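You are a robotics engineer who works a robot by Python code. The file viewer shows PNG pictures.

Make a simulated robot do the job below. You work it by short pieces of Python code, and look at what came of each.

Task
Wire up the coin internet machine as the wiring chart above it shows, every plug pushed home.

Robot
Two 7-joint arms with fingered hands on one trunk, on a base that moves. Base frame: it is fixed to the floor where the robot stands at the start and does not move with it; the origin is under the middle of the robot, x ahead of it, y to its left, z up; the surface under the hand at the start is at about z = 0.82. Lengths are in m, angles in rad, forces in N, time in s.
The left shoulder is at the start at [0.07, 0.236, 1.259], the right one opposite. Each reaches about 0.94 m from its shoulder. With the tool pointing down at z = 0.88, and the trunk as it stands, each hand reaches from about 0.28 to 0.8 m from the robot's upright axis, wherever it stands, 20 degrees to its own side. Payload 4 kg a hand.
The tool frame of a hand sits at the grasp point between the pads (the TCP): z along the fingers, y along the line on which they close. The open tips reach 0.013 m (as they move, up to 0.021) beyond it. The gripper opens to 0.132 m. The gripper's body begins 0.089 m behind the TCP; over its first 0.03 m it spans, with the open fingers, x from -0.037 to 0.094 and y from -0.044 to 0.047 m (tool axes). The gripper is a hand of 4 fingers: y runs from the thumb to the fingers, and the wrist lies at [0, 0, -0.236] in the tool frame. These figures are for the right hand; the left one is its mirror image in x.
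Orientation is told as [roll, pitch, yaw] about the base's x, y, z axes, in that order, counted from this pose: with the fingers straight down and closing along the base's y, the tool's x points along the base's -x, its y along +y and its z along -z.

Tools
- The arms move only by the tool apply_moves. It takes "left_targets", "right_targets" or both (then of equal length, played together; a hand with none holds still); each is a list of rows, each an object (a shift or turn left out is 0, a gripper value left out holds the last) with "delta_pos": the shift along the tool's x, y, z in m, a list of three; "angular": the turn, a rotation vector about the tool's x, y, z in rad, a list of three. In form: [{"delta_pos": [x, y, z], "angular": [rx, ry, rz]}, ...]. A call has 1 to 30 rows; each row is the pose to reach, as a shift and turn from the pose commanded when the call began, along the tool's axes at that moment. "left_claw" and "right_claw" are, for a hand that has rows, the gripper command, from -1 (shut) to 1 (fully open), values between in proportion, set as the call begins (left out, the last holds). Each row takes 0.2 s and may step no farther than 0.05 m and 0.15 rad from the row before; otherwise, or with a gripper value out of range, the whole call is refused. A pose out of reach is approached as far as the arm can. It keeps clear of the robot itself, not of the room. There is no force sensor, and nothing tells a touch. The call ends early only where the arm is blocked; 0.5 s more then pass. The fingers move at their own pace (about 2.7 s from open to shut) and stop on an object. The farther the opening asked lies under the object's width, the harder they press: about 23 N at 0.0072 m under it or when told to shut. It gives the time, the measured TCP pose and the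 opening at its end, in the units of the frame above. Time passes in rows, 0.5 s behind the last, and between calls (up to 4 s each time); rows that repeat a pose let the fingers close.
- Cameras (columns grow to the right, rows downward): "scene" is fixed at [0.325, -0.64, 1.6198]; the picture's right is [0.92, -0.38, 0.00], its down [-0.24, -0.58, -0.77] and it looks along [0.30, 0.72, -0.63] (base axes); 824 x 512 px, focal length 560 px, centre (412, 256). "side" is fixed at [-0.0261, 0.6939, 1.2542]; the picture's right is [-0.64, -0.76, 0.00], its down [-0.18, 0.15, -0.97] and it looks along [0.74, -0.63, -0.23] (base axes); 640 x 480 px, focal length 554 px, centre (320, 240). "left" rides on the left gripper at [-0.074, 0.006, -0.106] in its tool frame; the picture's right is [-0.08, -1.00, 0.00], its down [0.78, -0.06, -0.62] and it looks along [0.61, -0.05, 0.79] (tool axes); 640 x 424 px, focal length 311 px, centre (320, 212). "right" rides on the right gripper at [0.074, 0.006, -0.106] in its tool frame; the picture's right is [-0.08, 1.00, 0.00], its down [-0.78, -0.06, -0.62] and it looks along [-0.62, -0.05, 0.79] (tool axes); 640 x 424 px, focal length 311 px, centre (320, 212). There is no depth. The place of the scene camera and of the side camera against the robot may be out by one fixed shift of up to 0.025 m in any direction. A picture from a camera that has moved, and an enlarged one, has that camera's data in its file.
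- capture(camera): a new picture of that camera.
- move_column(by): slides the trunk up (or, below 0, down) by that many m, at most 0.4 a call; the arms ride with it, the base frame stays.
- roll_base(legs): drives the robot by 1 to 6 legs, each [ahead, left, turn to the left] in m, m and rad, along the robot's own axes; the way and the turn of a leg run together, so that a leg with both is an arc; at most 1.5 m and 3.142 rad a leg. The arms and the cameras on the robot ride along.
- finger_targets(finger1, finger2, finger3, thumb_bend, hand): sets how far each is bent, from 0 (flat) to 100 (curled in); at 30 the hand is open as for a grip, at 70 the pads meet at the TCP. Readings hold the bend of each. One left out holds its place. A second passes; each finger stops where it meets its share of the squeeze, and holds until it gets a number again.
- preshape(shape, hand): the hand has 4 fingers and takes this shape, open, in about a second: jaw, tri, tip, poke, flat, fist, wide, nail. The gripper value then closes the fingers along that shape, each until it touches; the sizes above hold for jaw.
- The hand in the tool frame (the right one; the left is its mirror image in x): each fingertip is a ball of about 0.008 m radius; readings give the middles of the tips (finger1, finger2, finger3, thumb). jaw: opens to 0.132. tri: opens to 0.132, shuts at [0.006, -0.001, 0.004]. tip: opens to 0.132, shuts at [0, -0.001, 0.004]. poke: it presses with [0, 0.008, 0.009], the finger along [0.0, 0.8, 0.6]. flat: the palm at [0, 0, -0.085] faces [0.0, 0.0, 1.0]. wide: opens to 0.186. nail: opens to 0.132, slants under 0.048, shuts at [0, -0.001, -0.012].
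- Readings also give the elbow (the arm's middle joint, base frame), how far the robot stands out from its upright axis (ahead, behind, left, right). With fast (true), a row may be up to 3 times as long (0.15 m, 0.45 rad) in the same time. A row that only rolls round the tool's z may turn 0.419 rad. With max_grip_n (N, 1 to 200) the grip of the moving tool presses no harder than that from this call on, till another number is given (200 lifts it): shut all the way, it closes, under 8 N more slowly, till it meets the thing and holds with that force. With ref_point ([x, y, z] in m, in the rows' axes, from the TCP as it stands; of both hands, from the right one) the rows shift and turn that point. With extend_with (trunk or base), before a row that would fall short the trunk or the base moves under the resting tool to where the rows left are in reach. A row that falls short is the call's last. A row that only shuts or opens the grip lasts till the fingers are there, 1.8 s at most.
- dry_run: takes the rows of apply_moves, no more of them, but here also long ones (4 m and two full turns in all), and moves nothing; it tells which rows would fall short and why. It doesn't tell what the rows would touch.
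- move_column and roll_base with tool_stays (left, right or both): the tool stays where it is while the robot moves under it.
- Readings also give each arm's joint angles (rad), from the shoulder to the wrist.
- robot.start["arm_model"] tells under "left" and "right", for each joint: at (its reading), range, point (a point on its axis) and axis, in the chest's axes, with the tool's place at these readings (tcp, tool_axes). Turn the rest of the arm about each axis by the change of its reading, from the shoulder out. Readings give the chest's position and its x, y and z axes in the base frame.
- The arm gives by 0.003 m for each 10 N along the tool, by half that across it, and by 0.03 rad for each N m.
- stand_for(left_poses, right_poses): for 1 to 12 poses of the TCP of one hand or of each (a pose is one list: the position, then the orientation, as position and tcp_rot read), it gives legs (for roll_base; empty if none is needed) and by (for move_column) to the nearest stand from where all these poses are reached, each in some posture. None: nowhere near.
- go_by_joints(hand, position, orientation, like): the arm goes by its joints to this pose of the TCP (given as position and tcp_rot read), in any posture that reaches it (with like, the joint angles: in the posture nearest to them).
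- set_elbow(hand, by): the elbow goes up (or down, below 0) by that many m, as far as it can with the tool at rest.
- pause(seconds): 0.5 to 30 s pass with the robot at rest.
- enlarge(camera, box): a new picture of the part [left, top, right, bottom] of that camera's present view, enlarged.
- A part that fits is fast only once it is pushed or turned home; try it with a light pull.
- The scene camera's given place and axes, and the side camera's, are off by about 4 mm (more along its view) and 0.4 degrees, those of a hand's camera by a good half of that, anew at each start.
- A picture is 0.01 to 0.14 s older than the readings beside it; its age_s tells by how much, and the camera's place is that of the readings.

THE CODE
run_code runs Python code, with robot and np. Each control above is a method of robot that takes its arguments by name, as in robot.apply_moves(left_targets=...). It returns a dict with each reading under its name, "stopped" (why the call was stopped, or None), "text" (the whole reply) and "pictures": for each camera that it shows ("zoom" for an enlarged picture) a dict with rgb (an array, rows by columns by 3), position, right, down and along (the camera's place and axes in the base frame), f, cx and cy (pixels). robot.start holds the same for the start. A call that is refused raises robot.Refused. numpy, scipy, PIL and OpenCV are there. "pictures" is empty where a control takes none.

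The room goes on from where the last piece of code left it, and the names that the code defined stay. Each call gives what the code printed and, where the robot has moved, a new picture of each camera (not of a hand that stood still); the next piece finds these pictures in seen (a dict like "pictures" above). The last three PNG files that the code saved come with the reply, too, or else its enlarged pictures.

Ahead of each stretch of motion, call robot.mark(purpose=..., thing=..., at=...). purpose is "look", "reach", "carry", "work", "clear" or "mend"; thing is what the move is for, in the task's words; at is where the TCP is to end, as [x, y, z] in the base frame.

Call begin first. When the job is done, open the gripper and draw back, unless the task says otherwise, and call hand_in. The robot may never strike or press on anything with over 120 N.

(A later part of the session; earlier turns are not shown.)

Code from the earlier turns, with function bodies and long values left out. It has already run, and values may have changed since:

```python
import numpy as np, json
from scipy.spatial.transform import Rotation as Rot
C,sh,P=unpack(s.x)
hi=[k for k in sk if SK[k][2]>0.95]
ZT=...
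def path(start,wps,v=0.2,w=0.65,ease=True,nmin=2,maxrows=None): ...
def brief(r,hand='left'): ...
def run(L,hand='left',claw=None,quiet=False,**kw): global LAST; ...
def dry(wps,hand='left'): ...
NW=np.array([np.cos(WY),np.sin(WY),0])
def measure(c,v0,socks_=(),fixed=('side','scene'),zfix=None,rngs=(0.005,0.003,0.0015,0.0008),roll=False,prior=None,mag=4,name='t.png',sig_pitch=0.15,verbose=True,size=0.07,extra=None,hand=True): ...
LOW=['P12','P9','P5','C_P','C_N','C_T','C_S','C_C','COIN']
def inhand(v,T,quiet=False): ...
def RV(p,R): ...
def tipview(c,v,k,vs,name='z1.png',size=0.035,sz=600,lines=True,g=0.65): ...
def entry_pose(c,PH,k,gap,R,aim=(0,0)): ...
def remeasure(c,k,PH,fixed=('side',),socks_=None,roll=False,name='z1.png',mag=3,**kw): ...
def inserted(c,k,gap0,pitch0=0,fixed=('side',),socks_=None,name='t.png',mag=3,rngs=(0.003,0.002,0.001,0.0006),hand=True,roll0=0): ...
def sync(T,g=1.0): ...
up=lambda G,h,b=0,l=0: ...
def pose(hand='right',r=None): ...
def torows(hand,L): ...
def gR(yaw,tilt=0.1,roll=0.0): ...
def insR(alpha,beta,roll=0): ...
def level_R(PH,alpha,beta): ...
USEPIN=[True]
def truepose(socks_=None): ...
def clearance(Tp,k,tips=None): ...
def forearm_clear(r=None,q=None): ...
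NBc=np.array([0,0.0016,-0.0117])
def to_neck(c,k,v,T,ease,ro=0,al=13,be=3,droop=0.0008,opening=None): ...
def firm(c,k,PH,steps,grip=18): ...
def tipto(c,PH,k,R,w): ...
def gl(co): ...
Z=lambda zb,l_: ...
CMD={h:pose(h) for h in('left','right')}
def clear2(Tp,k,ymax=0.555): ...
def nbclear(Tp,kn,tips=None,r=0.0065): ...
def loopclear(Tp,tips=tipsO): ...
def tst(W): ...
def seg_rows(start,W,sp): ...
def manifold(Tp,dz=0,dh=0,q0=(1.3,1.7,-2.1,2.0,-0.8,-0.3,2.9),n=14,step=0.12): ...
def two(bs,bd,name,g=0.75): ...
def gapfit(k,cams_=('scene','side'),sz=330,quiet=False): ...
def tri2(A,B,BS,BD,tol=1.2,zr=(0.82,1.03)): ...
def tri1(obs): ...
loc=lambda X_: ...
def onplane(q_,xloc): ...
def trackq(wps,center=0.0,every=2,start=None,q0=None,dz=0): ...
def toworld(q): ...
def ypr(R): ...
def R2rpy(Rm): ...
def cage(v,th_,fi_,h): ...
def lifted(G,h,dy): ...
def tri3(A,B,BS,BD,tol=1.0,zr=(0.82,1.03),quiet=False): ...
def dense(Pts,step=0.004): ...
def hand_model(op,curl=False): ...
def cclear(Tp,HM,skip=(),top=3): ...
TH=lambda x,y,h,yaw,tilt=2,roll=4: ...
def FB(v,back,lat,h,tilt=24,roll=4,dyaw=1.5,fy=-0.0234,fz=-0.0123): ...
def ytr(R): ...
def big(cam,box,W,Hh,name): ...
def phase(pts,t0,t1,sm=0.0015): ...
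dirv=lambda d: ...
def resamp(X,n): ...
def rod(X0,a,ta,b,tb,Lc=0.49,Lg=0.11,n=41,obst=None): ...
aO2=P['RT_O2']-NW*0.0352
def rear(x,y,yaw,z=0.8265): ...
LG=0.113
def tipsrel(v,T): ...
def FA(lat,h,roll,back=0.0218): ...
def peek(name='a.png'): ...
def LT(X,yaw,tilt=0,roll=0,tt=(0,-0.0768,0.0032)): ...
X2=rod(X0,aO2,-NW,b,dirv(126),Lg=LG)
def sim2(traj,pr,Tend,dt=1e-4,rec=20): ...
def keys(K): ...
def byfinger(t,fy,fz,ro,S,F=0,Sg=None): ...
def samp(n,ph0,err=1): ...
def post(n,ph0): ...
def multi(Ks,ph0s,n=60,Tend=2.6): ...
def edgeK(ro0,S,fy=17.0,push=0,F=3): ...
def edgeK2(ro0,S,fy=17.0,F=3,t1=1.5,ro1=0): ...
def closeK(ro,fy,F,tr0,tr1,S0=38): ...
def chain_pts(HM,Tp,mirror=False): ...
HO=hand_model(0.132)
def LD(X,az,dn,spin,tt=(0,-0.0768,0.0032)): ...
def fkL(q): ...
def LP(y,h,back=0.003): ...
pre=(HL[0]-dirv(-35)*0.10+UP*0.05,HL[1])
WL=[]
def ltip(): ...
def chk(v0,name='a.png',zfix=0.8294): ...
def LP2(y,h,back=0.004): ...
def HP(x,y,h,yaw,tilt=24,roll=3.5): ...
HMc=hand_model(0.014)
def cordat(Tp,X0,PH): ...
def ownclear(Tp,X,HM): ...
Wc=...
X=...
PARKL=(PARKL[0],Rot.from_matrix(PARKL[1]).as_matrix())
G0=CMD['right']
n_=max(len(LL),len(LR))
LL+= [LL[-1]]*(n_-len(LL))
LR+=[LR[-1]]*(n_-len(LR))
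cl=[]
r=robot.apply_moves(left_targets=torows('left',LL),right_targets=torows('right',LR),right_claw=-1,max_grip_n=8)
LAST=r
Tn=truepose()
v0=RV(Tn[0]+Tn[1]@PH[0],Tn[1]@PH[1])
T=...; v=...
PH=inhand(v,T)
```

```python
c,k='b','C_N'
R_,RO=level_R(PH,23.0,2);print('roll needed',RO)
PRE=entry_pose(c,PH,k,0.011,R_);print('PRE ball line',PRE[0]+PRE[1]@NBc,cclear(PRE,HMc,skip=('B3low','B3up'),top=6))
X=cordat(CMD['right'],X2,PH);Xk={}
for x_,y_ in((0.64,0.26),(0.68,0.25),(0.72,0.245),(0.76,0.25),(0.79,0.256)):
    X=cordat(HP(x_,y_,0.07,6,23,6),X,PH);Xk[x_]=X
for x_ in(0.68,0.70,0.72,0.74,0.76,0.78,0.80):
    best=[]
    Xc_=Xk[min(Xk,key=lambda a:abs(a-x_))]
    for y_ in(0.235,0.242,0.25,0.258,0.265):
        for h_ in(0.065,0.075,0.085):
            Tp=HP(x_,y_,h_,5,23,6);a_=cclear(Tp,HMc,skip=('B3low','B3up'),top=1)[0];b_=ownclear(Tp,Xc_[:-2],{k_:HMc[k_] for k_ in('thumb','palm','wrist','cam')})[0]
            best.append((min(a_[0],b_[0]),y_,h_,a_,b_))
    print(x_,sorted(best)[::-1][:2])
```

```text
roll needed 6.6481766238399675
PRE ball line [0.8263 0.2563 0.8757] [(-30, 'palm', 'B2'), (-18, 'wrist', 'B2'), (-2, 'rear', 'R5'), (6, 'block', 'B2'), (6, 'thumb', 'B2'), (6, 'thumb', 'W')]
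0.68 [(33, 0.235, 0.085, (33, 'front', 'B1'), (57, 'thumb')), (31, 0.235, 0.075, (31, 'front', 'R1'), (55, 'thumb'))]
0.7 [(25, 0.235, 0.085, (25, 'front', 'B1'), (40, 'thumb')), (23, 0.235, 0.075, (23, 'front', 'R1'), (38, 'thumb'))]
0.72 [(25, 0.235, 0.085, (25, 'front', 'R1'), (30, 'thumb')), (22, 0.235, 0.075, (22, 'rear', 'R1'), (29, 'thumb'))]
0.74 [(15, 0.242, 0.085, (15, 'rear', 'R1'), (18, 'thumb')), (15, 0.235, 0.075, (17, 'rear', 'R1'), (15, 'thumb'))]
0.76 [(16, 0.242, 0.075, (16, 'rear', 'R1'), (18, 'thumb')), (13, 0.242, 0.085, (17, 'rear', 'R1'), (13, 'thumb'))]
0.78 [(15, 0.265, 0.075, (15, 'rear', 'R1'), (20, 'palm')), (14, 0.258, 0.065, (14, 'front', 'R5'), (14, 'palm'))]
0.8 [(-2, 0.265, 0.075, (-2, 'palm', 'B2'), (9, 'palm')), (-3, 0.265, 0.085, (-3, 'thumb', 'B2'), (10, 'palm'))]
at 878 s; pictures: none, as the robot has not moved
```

```python
W=[HP(0.64,0.256,0.070,17,23.5,5),HP(0.68,0.243,0.078,7,23,6),HP(0.72,0.240,0.080,5,23,6.5),HP(0.755,0.246,0.078,4.5,23,6.5),HP(0.778,0.257,0.075,4,23,6.5)]
print(dry(W))
L=path(CMD['right'],W,v=0.07,w=0.45)
print([cclear(t_,HMc,skip=('B3low','B3up'),top=1)[0] for t_ in L])
robot.mark(purpose='carry',thing='blue plug, to CONTROLLER NET socket',at=PRE[0].tolist())
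run(L,claw=-1,max_grip_n=8)
v,T,PH=remeasure(c,k,PH,fixed=('side','scene'),roll=True,name='t.png')
two([390,130,540,300],[110,225,330,390],'a.png');None
```

```text
every row is in reach
right fingertips at the last pose, as now bent (base frame): [[0.754, 0.348, 0.887], [0.777, 0.271, 0.895], [0.796, 0.348, 0.905], [0.778, 0.242, 0.895]]
[(108, 'f2', 'R1'), (100, 'front', 'R1'), (87, 'front', 'R1'), (72, 'front', 'B1'), (57, 'front', 'B1'), (45, 'front', 'B1'), (34, 'front', 'B1'), (25, 'front', 'B1'), (20, 'front', 'R1'), (18, 'front', 'R1'), (20, 'rear', 'R1'), (13, 'rear', 'R1'), (10, 'rear', 'R1'), (13, 'rear', 'R1'), (14, 'thumb', 'B2'), (12, 'thumb', 'B2')]
t 881.8 stopped None | pos [0.7816 0.2613 0.8847] err mm [-0.8  1.2  0.1] rot err [-0.003   0.0036  0.005 ] | grip 0.0094 q [1.141, 1.515, -1.765, 1.843, -0.637, -0.445, 0.92] chest z 1.3622
plug [0.7995 0.258  0.8904] [ 3.5 -0.3  1.6] [('right', 244, 0.05), ('side', 36, 0.16), ('scene', 18, 0.13)] sockets ['C_P', 'C_N', 'C_T', 'C_C']
tcp [0.7817 0.26   0.884 ] vs cmd mm [-0.6 -0.1 -0.6] [-0.0027  0.0039  0.0048]
in hand: shoulder [18.8  2.6  0.6] axis at pinch (y,z) mm [ 2.3 -7.2] nose-down 22.4 yaw(to fingers) 0.7
tip gap 60.2  tip off (left,up) 2.05 18.12 | axis hits wall at (left,up) 4.42 18.39 | shoulder gap 73.7 | nose-up 0.3 left 2.3 roll 1.6
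at 882 s; pictures: scene, right, side, t.png, a.png
```

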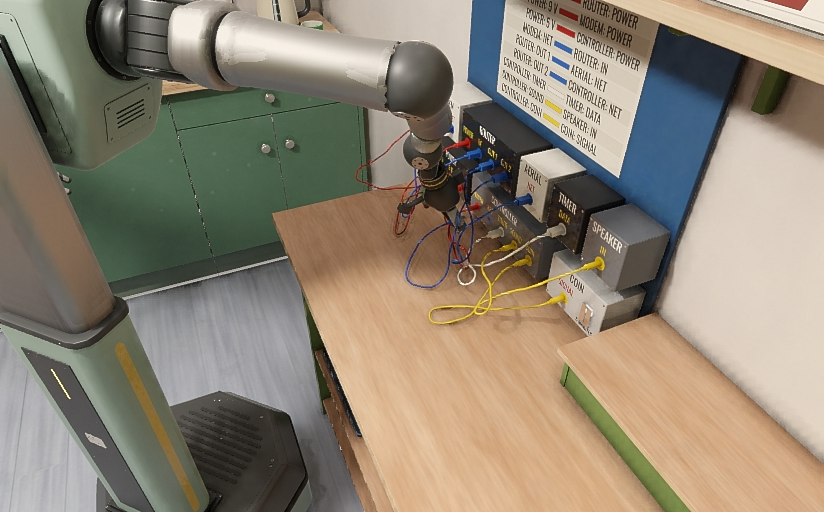

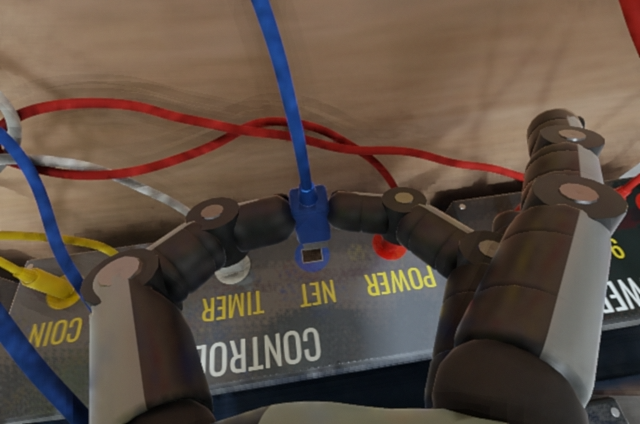

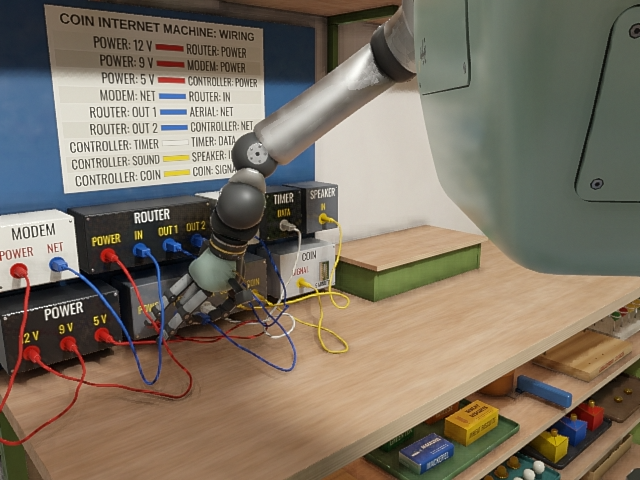

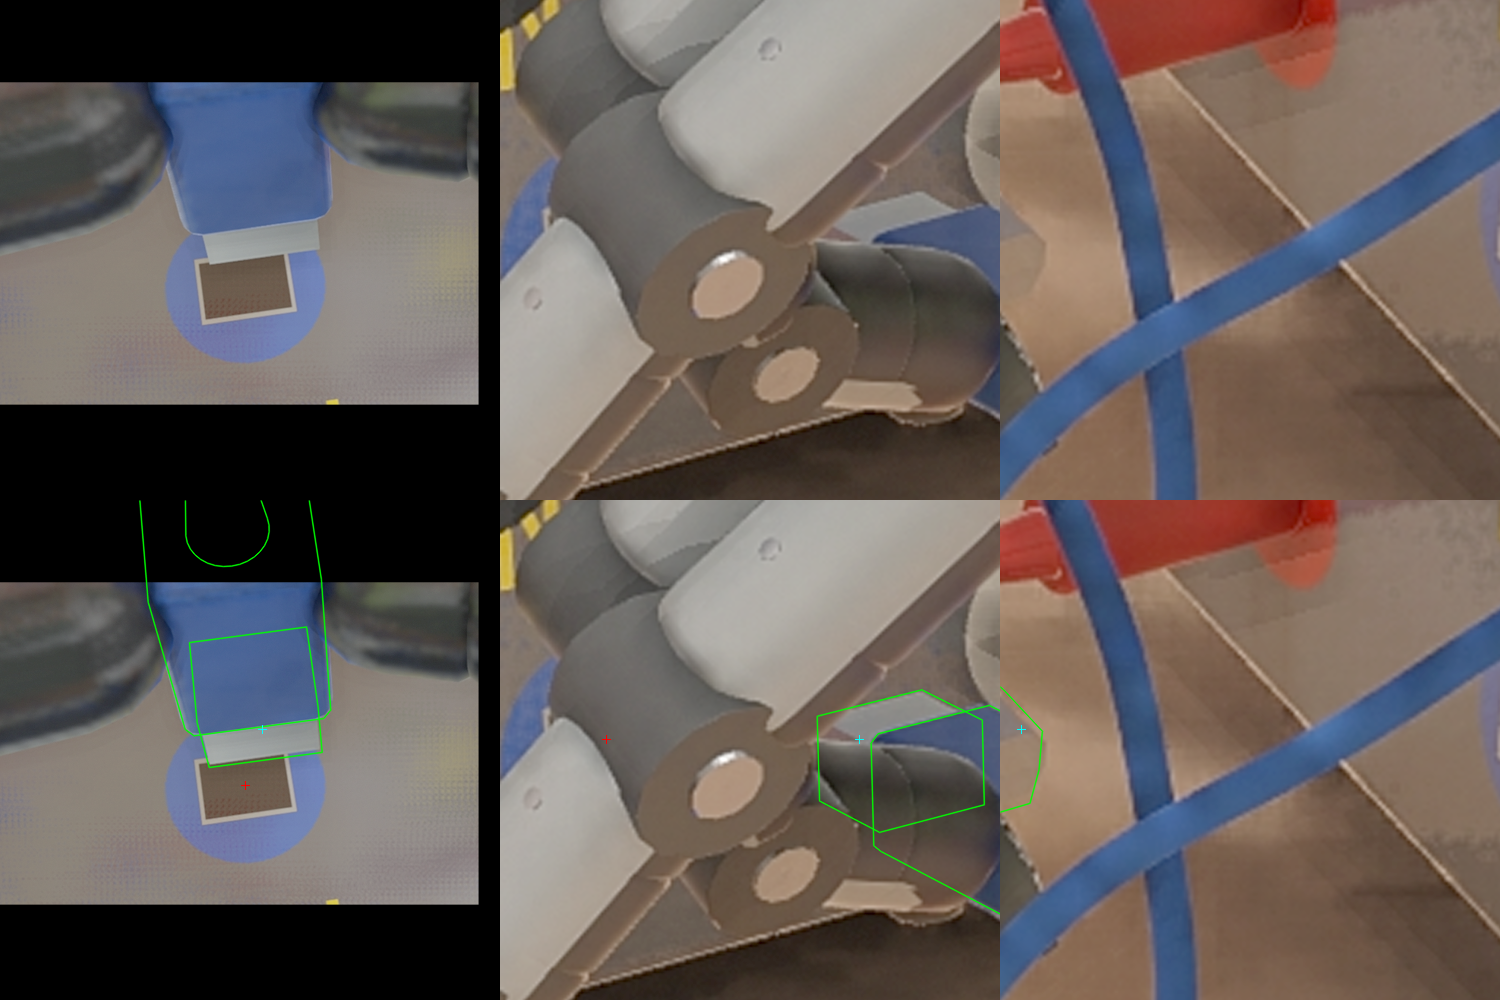

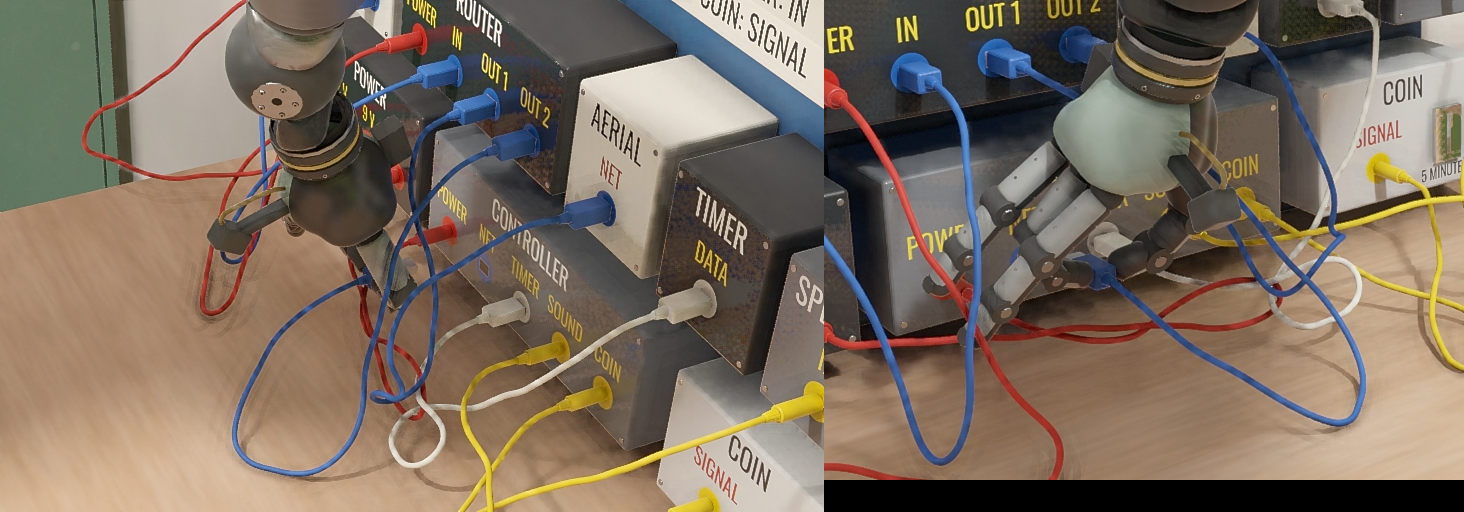

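```python
sync(T,0.7)
R_,RO=level_R(PH,23.8,1.5);print(RO)
PRE=entry_pose(c,PH,k,0.011,R_);print(PRE[0]+PRE[1]@NBc,clearance(PRE,k))
W=[HP(0.800,0.259,0.069,3.5,23.4,6),HP(0.815,0.258,0.062,3,23.7,5.5),PRE]
run(path(CMD['right'],W,v=0.04),claw=-1,max_grip_n=8)
v,T,PH=remeasure(c,k,PH,fixed=('side','scene'),roll=True,name='t.png')
two([430,135,530,260],[140,225,280,345],'a.png');print(LAST['right_fingertips'],forearm_clear()[1])
```

```text
4.790584504961207
[0.8266 0.2569 0.8755] (0.0158, 4)
t 884.1 stopped None | pos [0.8301 0.2619 0.8663] err mm [-1.1  2.3  1.3] rot err [0.0061 0.0009 0.0009] | grip 0.0094 q [1.236, 1.41, -1.885, 1.651, -0.604, -0.387, 0.908] chest z 1.3619
plug [0.8477 0.258  0.872 ] [ 4.1 -1.5  3.8] [('right', 230, 0.11), ('side', 34, 0.11), ('scene', 14, 0.18)] sockets ['C_N']
tcp [0.8307 0.2596 0.8653] vs cmd mm [-0.5  0.   0.3] [ 0.0043 -0.      0.0006]
in hand: shoulder [18.3  1.9  0.5] axis at pinch (y,z) mm [ 2.4 -7.1] nose-down 22.5 yaw(to fingers) -1.5
tip gap 12.1  tip off (left,up) 1.05 0.05 | axis hits wall at (left,up) 1.63 0.36 | shoulder gap 25.5 | nose-up 1.5 left 2.8 roll 3.8
[[0.0232, 0.0875, -0.0014], [-0.0001, 0.0111, -0.0116], [-0.0233, 0.0881, -0.0012], [0.0004, -0.018, -0.012]] 0.18684683078795783
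at 884 s; pictures: scene, right, side, t.png, a.png
```

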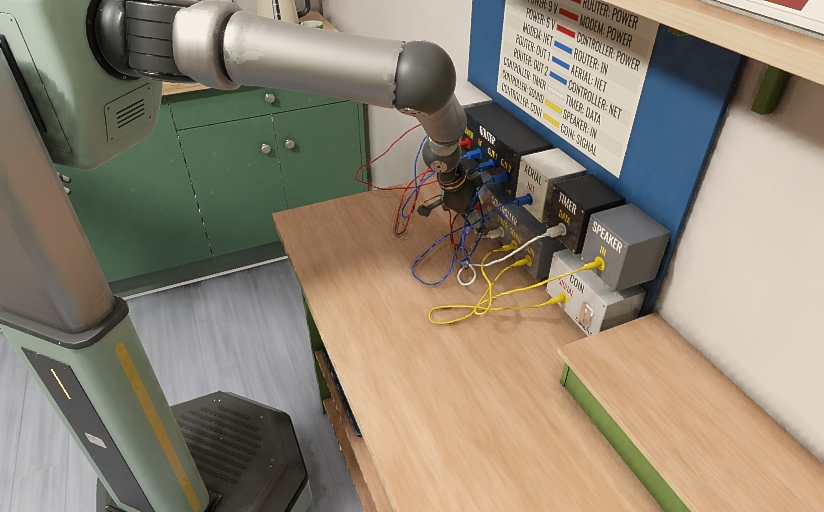

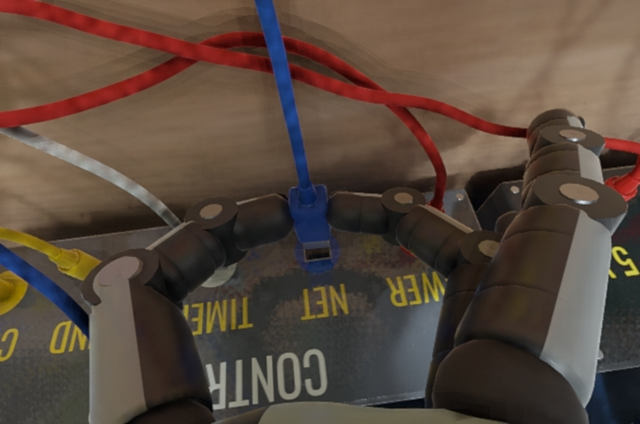

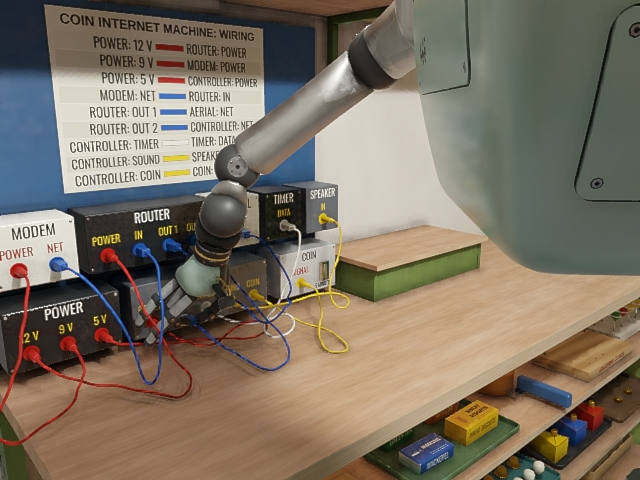

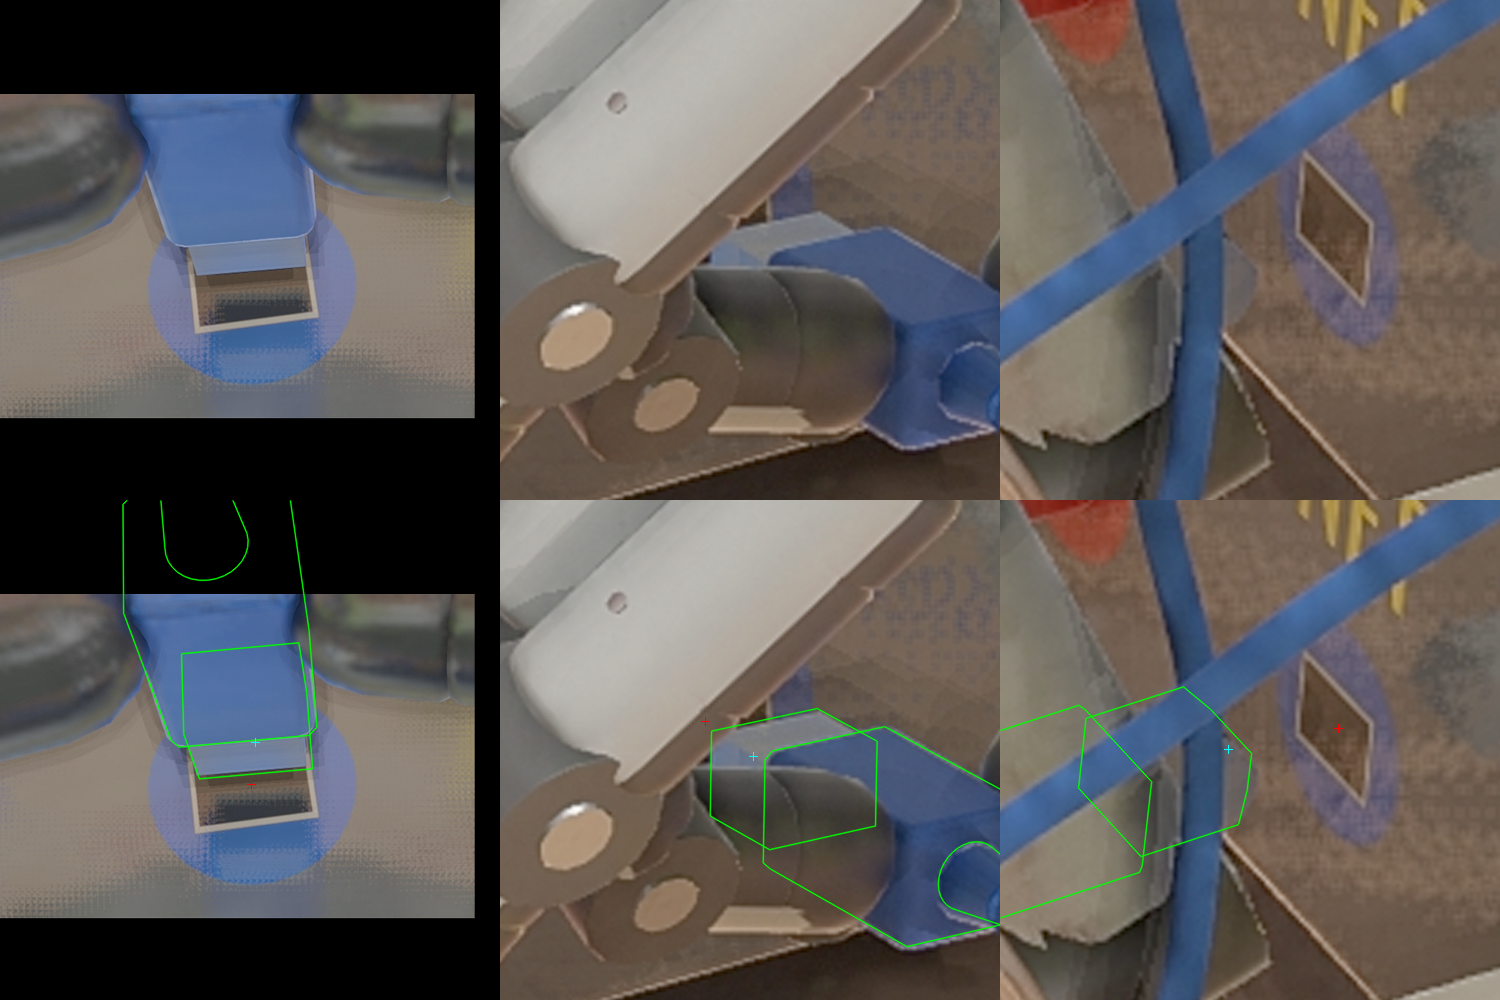

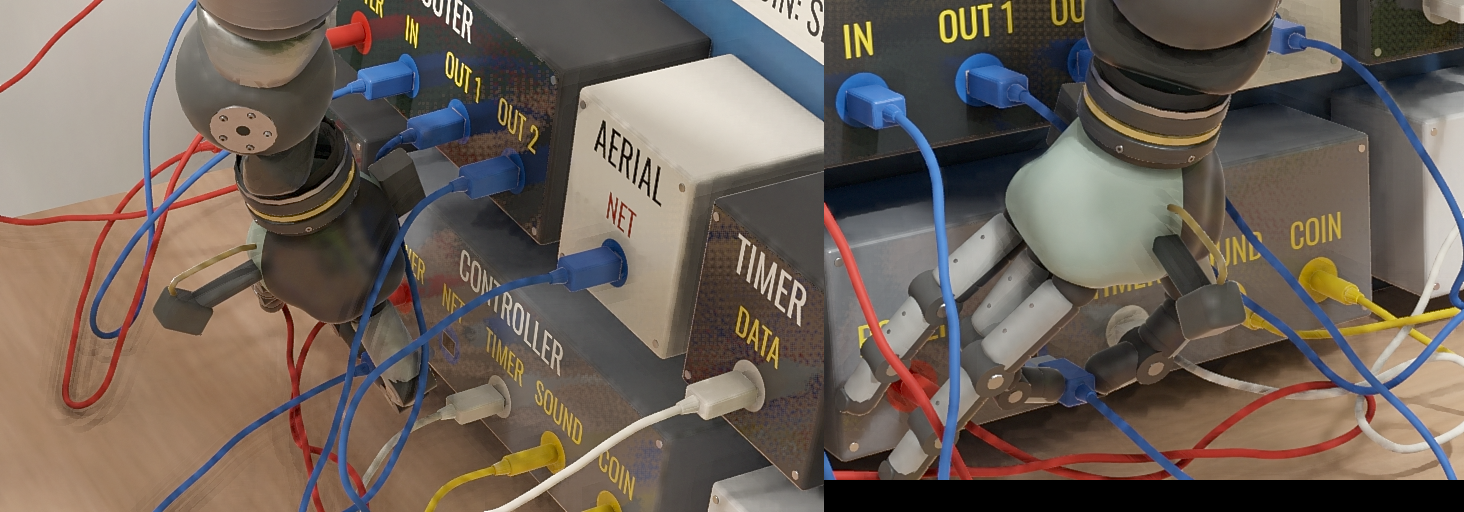

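```python
sync(T,0.7)
R_,RO=level_R(PH,24.0,0.3);print(RO);RO+=0.6;R_=insR(24.0,0.3,RO)
L=path(CMD['right'],[tipto(c,PH,k,R_,[-0.0065,0,0.0007]),tipto(c,PH,k,R_,[-0.0018,0,0.0007])],v=0.012,w=0.1)
print(len(L),clearance(L[-1],k))
run(L,claw=-1,max_grip_n=8)
v,T,PH=remeasure(c,k,PH,fixed=('side','scene'),roll=True,name='t.png');print(LAST['right_fingertips'])
```

```text
1.23634392306235
7 (0.0039, 4)
t 885.7 stopped None | pos [0.8403 0.2591 0.8657] err mm [-0.7  0.  -0. ] rot err [ 0.     -0.0064 -0.0015] | grip 0.0094 q [1.243, 1.367, -1.871, 1.611, -0.674, -0.424, 0.937] chest z 1.3619
plug [0.8583 0.2572 0.8725] [ 2.7 -2.2  1.1] [('right', 230, 0.06), ('side', 32, 0.18), ('scene', 15, 0.14)] sockets []
tcp [0.841  0.259  0.8656] vs cmd mm [ 0.1 -0.1 -0.1] [ 0.0008 -0.0075 -0.0002]
in hand: shoulder [18.6  2.   0.8] axis at pinch (y,z) mm [ 2.5 -6.8] nose-down 22.2 yaw(to fingers) -1.3
tip gap 1.5  tip off (left,up) -0.31 0.67 | axis hits wall at (left,up) -0.27 0.73 | shoulder gap 14.9 | nose-up 2.2 left 1.4 roll 1.1
[[0.0232, 0.0875, -0.0014], [-0.0001, 0.0111, -0.0116], [-0.0233, 0.0881, -0.0012], [0.0004, -0.018, -0.012]]
at 886 s; pictures: scene, right, side, t.png
```

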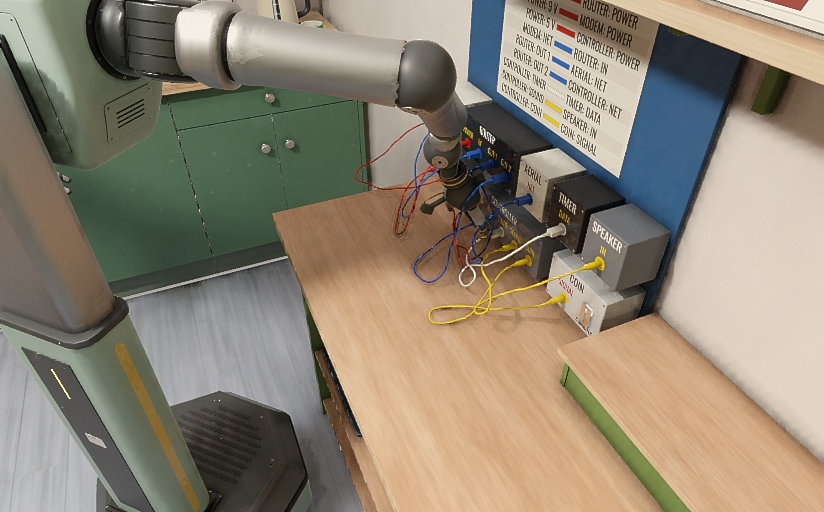

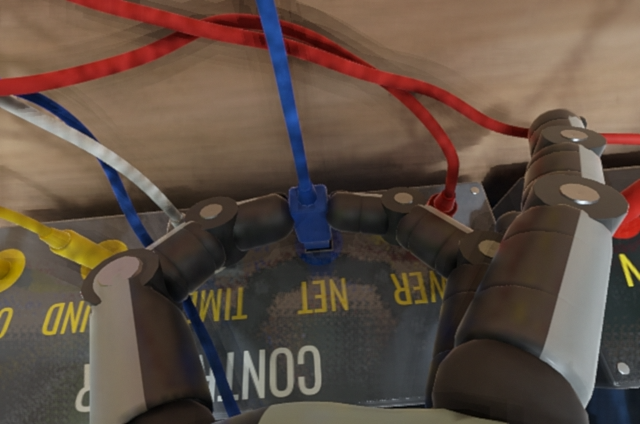

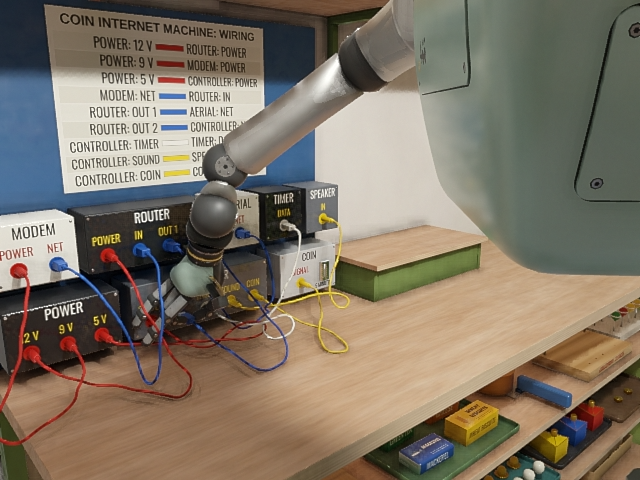

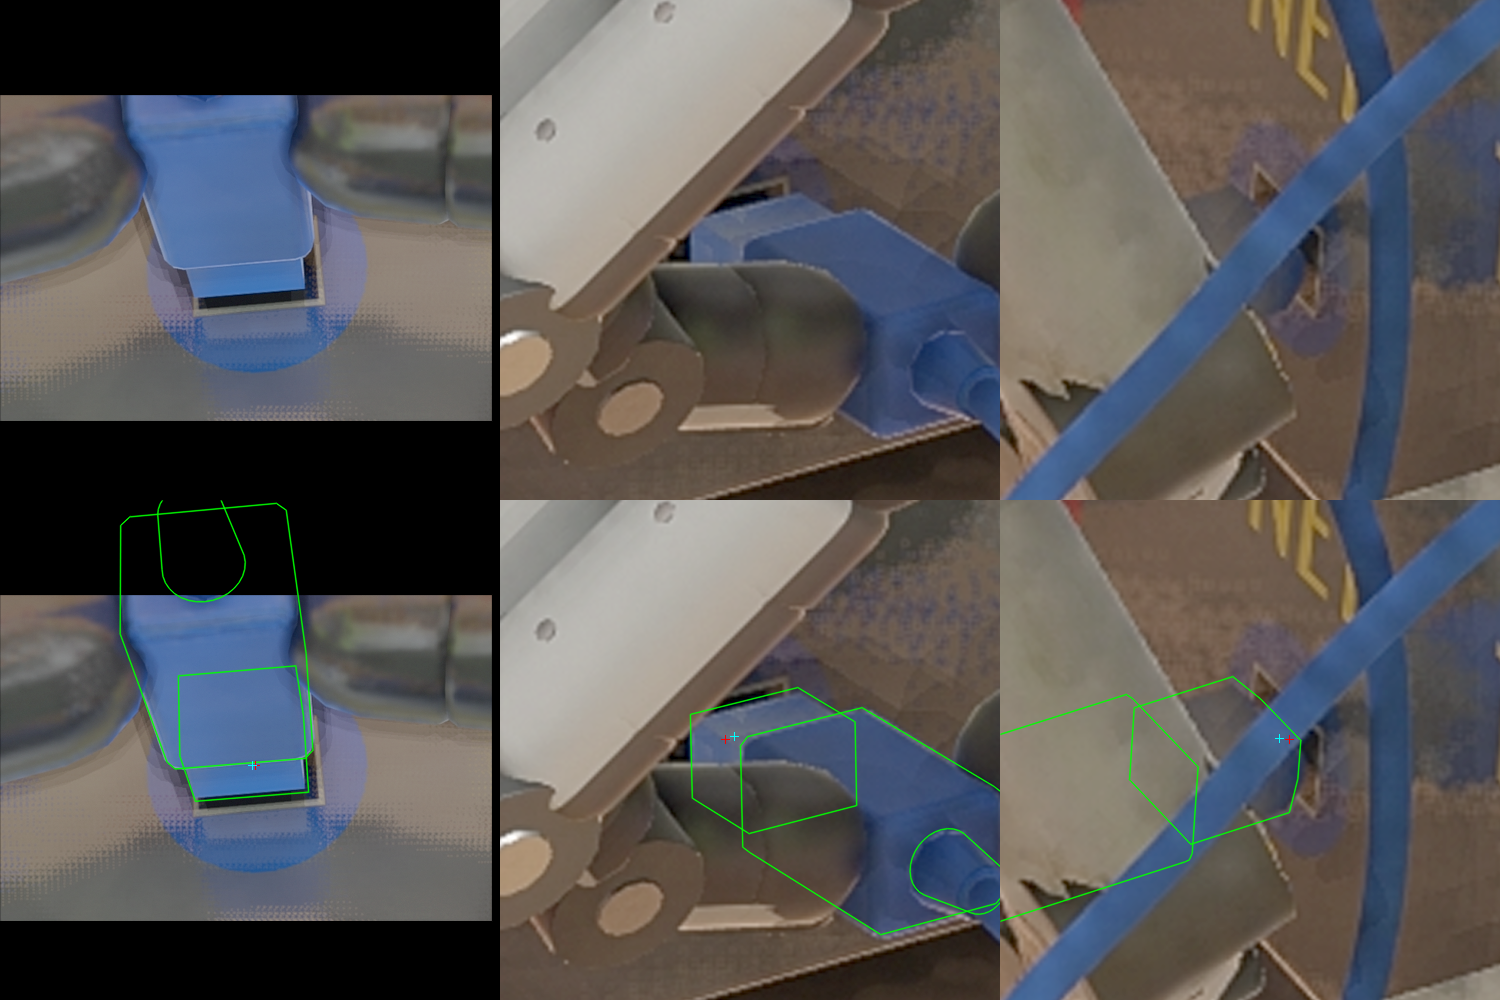

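```python
G0=CMD['right']
L=[up(G0,0,-0.0002,0.0009),up(G0,0,-0.0016,0.0011),up(G0,0,-0.0032,0.0010),up(G0,0,-0.0048,0.0010)]
print([clearance(l,k) for l in L])
robot.mark(purpose='work',thing='feed the blue plug into CONTROLLER NET socket',at=L[-1][0].tolist())
run(L,claw=-1,max_grip_n=8)
USEPIN[0]=False;v,T,vs=inserted(c,k,0.0105,pitch0=1.5,fixed=('side','scene'));PHn=inhand(v,T)
tipview(c,v,k,vs,'a.png',size=0.05,sz=500);print(LAST['right_fingertips'])
```

```text
[(0.0037, 4), (0.0023, 4), (0.0007, 4), (-0.0009, 4)]
t 887.6 stopped None | pos [0.8452 0.264  0.8662] err mm [-0.6  3.8  0.5] rot err [ 0.0019 -0.0083  0.0004] | grip 0.0091 q [1.244, 1.356, -1.868, 1.595, -0.675, -0.417, 0.934] chest z 1.3619
plug [0.8619 0.2585 0.8722] [-0.9 -0.3 -0.5] [('right', 136, 0.05), ('side', 31, 0.1), ('scene', 17, 0.13)] sockets ['C_S']
tcp [0.8445 0.2618 0.8662] vs cmd mm [-1.3  1.6  0.4] [ 0.0026 -0.0082 -0.0004]
tip gap -2.1  tip off (left,up) 0.07 -0.01 | axis hits wall at (left,up) 0.15 -0.02 | shoulder gap 11.3 | nose-up 0.3 left -2.1 roll -0.5
in hand: shoulder [18.3  3.6  1.5] axis at pinch (y,z) mm [ 2.7 -6.7] nose-down 24.1 yaw(to fingers) 2.7
[[0.0232, 0.0851, 0.0014], [-0.0001, 0.0111, -0.0116], [-0.0227, 0.0841, 0.0014], [-0.0001, -0.017, -0.012]]
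at 888 s; pictures: scene, right, side, t.png, a.png
```

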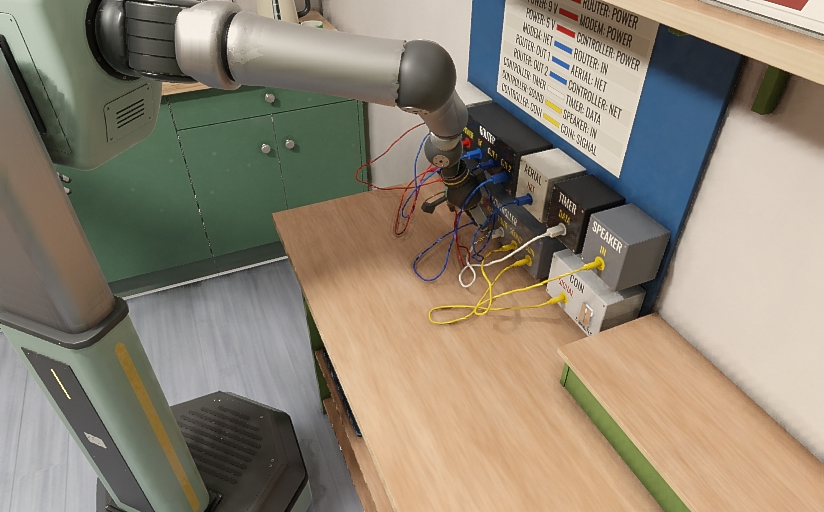

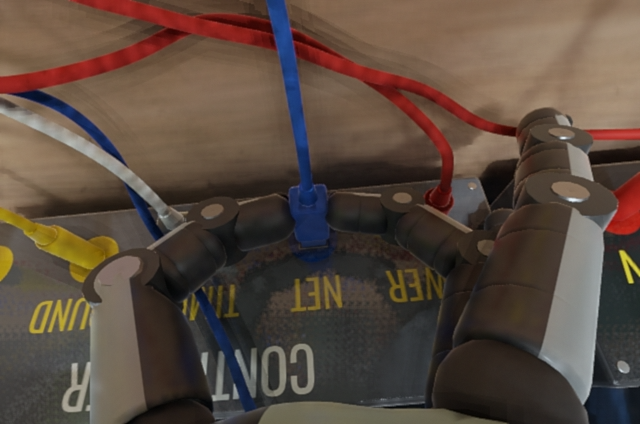

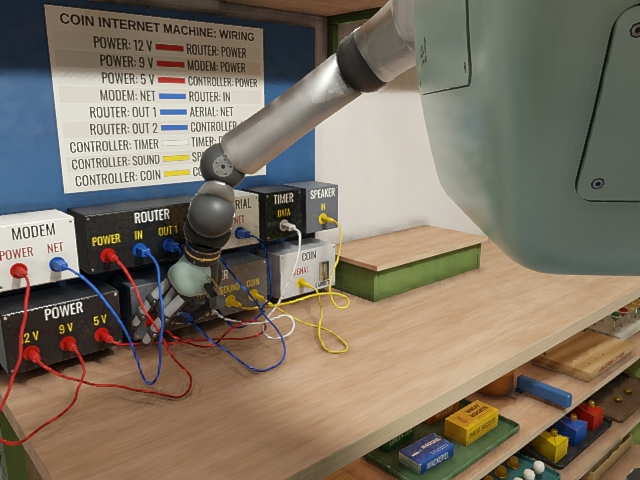

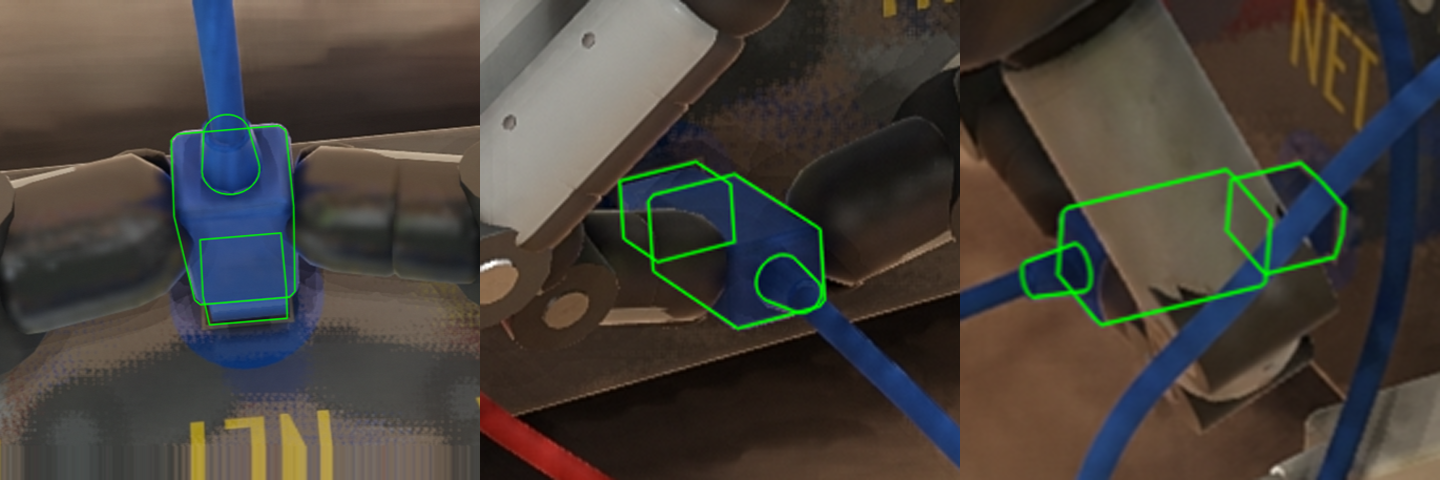

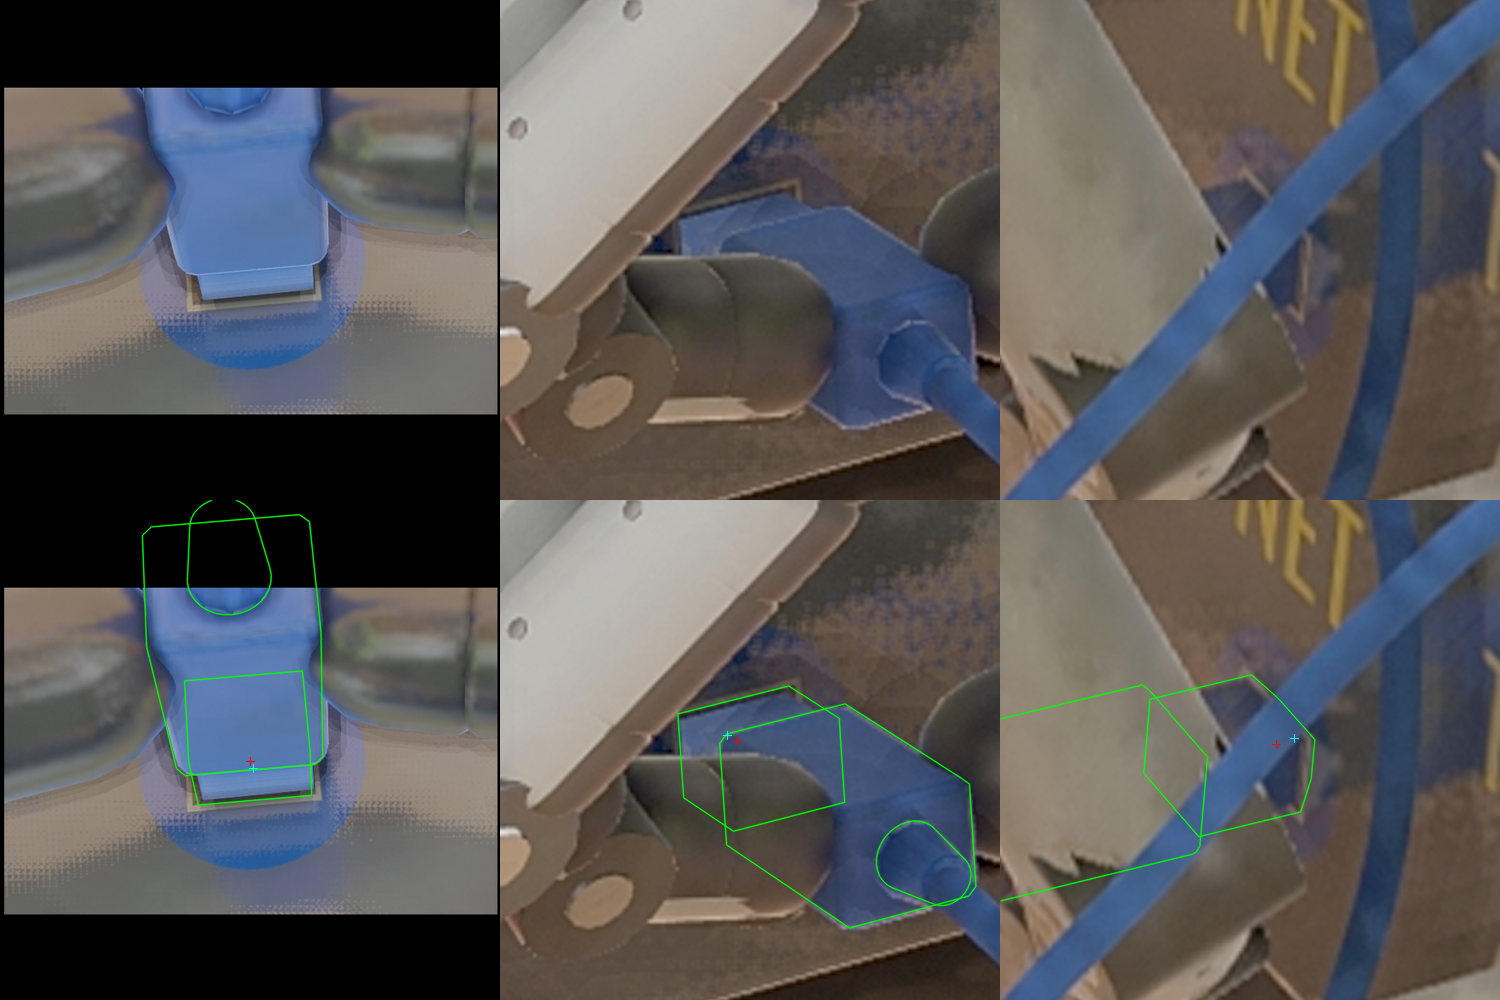

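```python
firm(c,k,PH,[(0.0,-0.0006,0,0.3,0,0.4),(0.002,-0.001,0,1,0,1.5),(0.0043,-0.0013,0,2,0,3),(0.0066,-0.0013,0,3,0,4.2),(0.0088,-0.0013,0,4,0,5)],grip=18)
v,T,vs=inserted(c,k,0.004,pitch0=0,fixed=('side','scene'));PHn=inhand(v,T);print(LAST['right_fingertips'])
two([430,135,530,260],[140,225,280,345],'a.png');print(ytr(T[1]))
```

```text
clear [-0.8, -1.1, -1.0, -1.4, -2.2]
t 889.0 stopped None | pos [0.8491 0.2582 0.8665] err mm [-5.7 -1.2  0.6] rot err [0.0001 0.0005 0.0027] | grip 0.0079 q [1.22, 1.386, -1.885, 1.614, -0.557, -0.442, 0.805] chest z 1.3618
plug [0.867  0.258  0.8726] [ 4.8 -0.8 -0.6] [('right', 130, 0.06), ('side', 33, 0.07), ('scene', 22, 0.12)] sockets ['C_S']
tcp [0.8502 0.2592 0.8663] vs cmd mm [-4.5 -0.2  0.4] [-0.0004  0.0006  0.0011]
tip gap -7.3  tip off (left,up) 0.79 0.50 | axis hits wall at (left,up) 0.34 0.40 | shoulder gap 6.2 | nose-up 0.8 left 3.5 roll -0.6
in hand: shoulder [17.6  3.   2.1] axis at pinch (y,z) mm [ 2.3 -7. ] nose-down 27.1 yaw(to fingers) 2.2
[[0.0229, 0.0801, 0.0015], [-0.0002, 0.0095, -0.0115], [-0.0229, 0.0782, 0.0041], [0.0005, -0.0167, -0.0134]]
[ 6.8 28.   1.8]
at 889 s; pictures: scene, right, side, t.png, a.png
```

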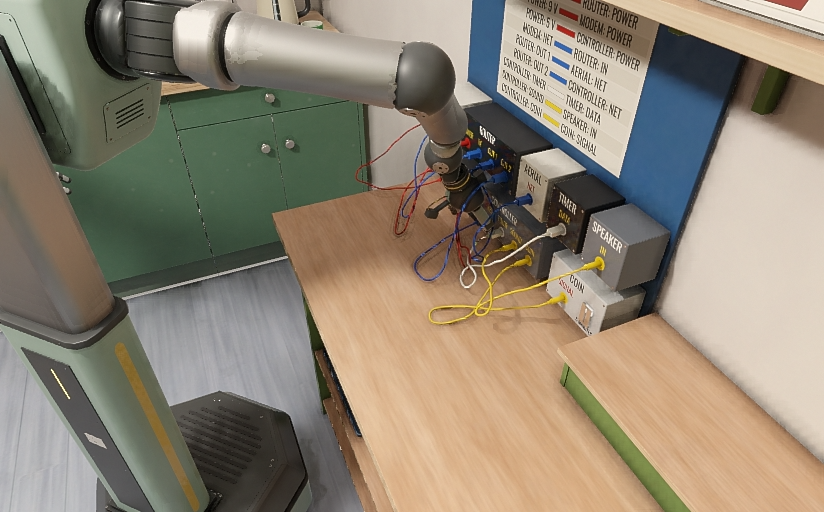

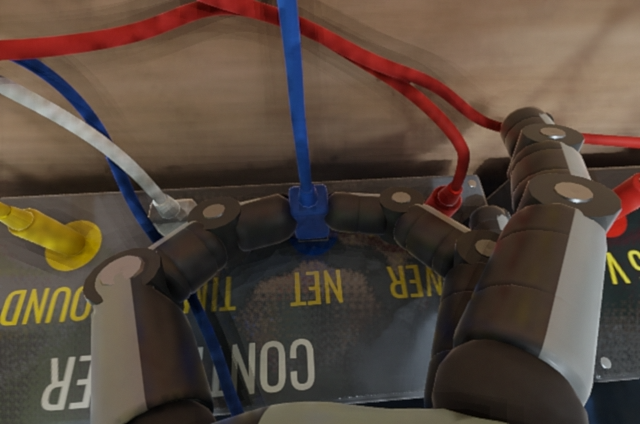

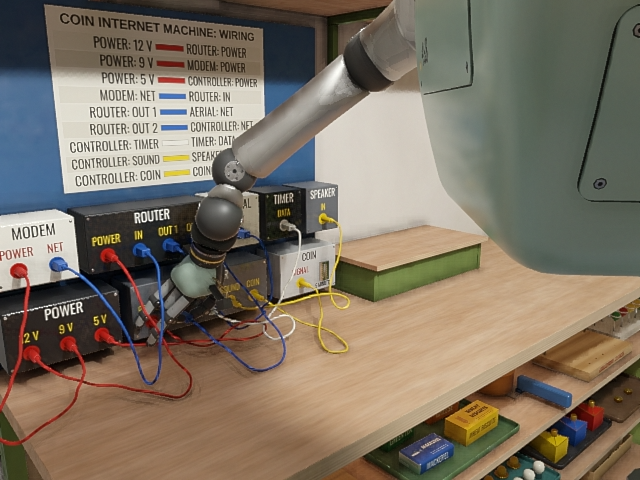

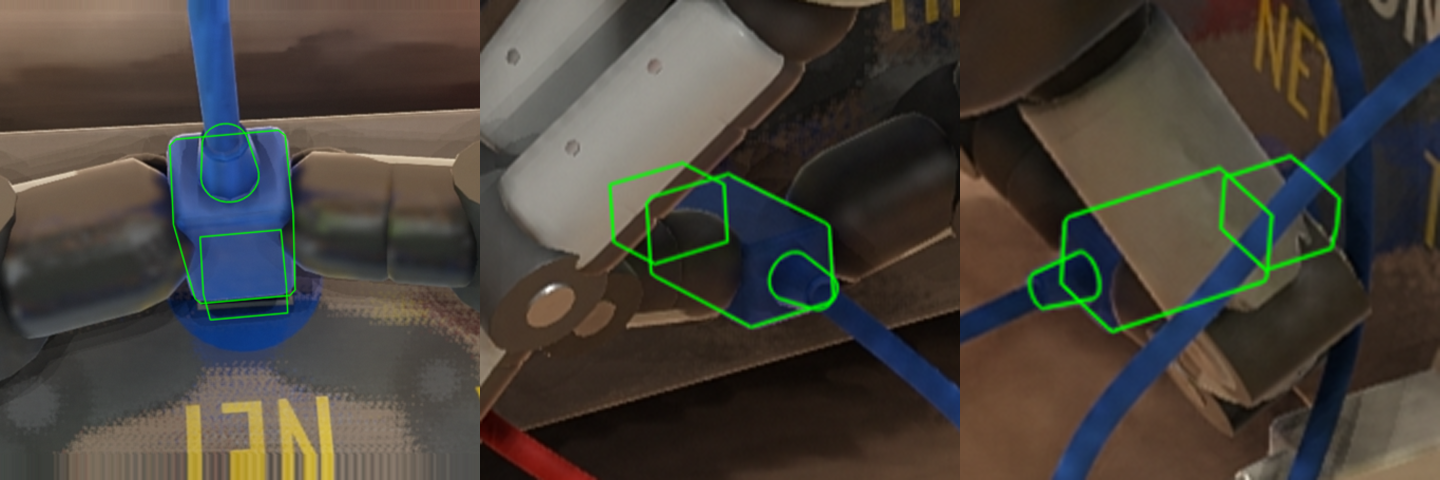

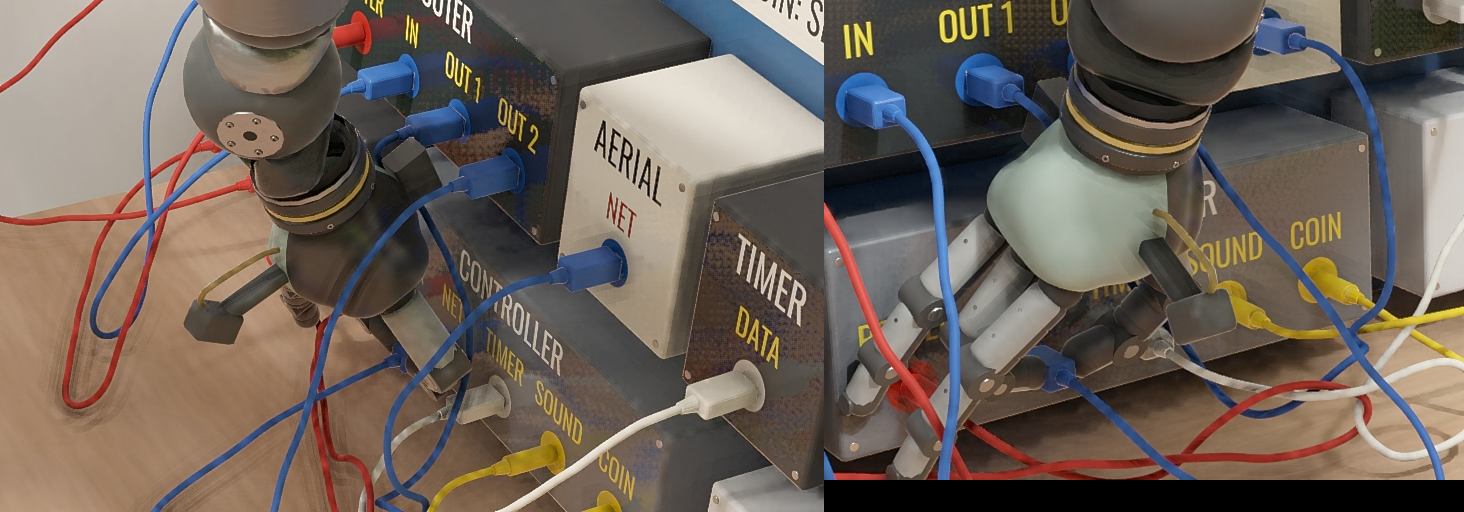

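```python
AL,ROn=28,2.5
v,T=to_neck(c,k,v,T,0.004,ro=ROn,al=AL,be=3,opening=0.0225)
print(LAST['right_fingertips'])
```

```text
t 892.0 stopped None | pos [0.8359 0.2583 0.8613] err mm [-0.8  0.8  0.2] rot err [-0.0014  0.0021  0.0017] | grip 0.023 q [1.201, 1.398, -1.883, 1.66, -0.552, -0.482, 0.862] chest z 1.3636
plug [0.8675 0.258  0.8723] [ 2.  -0.3  0.2] [('right', 89, 0.05), ('side', 18, 0.11), ('scene', 14, 0.21)] sockets []
tcp [0.837  0.2593 0.8613] vs cmd mm [0.3 1.8 0.2] [-0.001   0.0005  0.0018]
tip gap -7.8  tip off (left,up) 0.13 0.08 | axis hits wall at (left,up) 0.02 0.04 | shoulder gap 5.7 | nose-up 0.3 left 0.8 roll 0.2
in hand: shoulder [32.1  3.1  4.4] axis at pinch (y,z) mm [  1.7 -12.4] nose-down 27.6 yaw(to fingers) 2.6
ball line [-41.6  -0.4  -0.7] neck [-40.9  -0.5  -0.1]
[[0.0236, 0.1008, -0.0112], [-0.0004, 0.0202, -0.0111], [-0.0228, 0.1025, -0.0118], [-0.0003, -0.0215, -0.0117]]
at 892 s; pictures: scene, right, side, t.png
```

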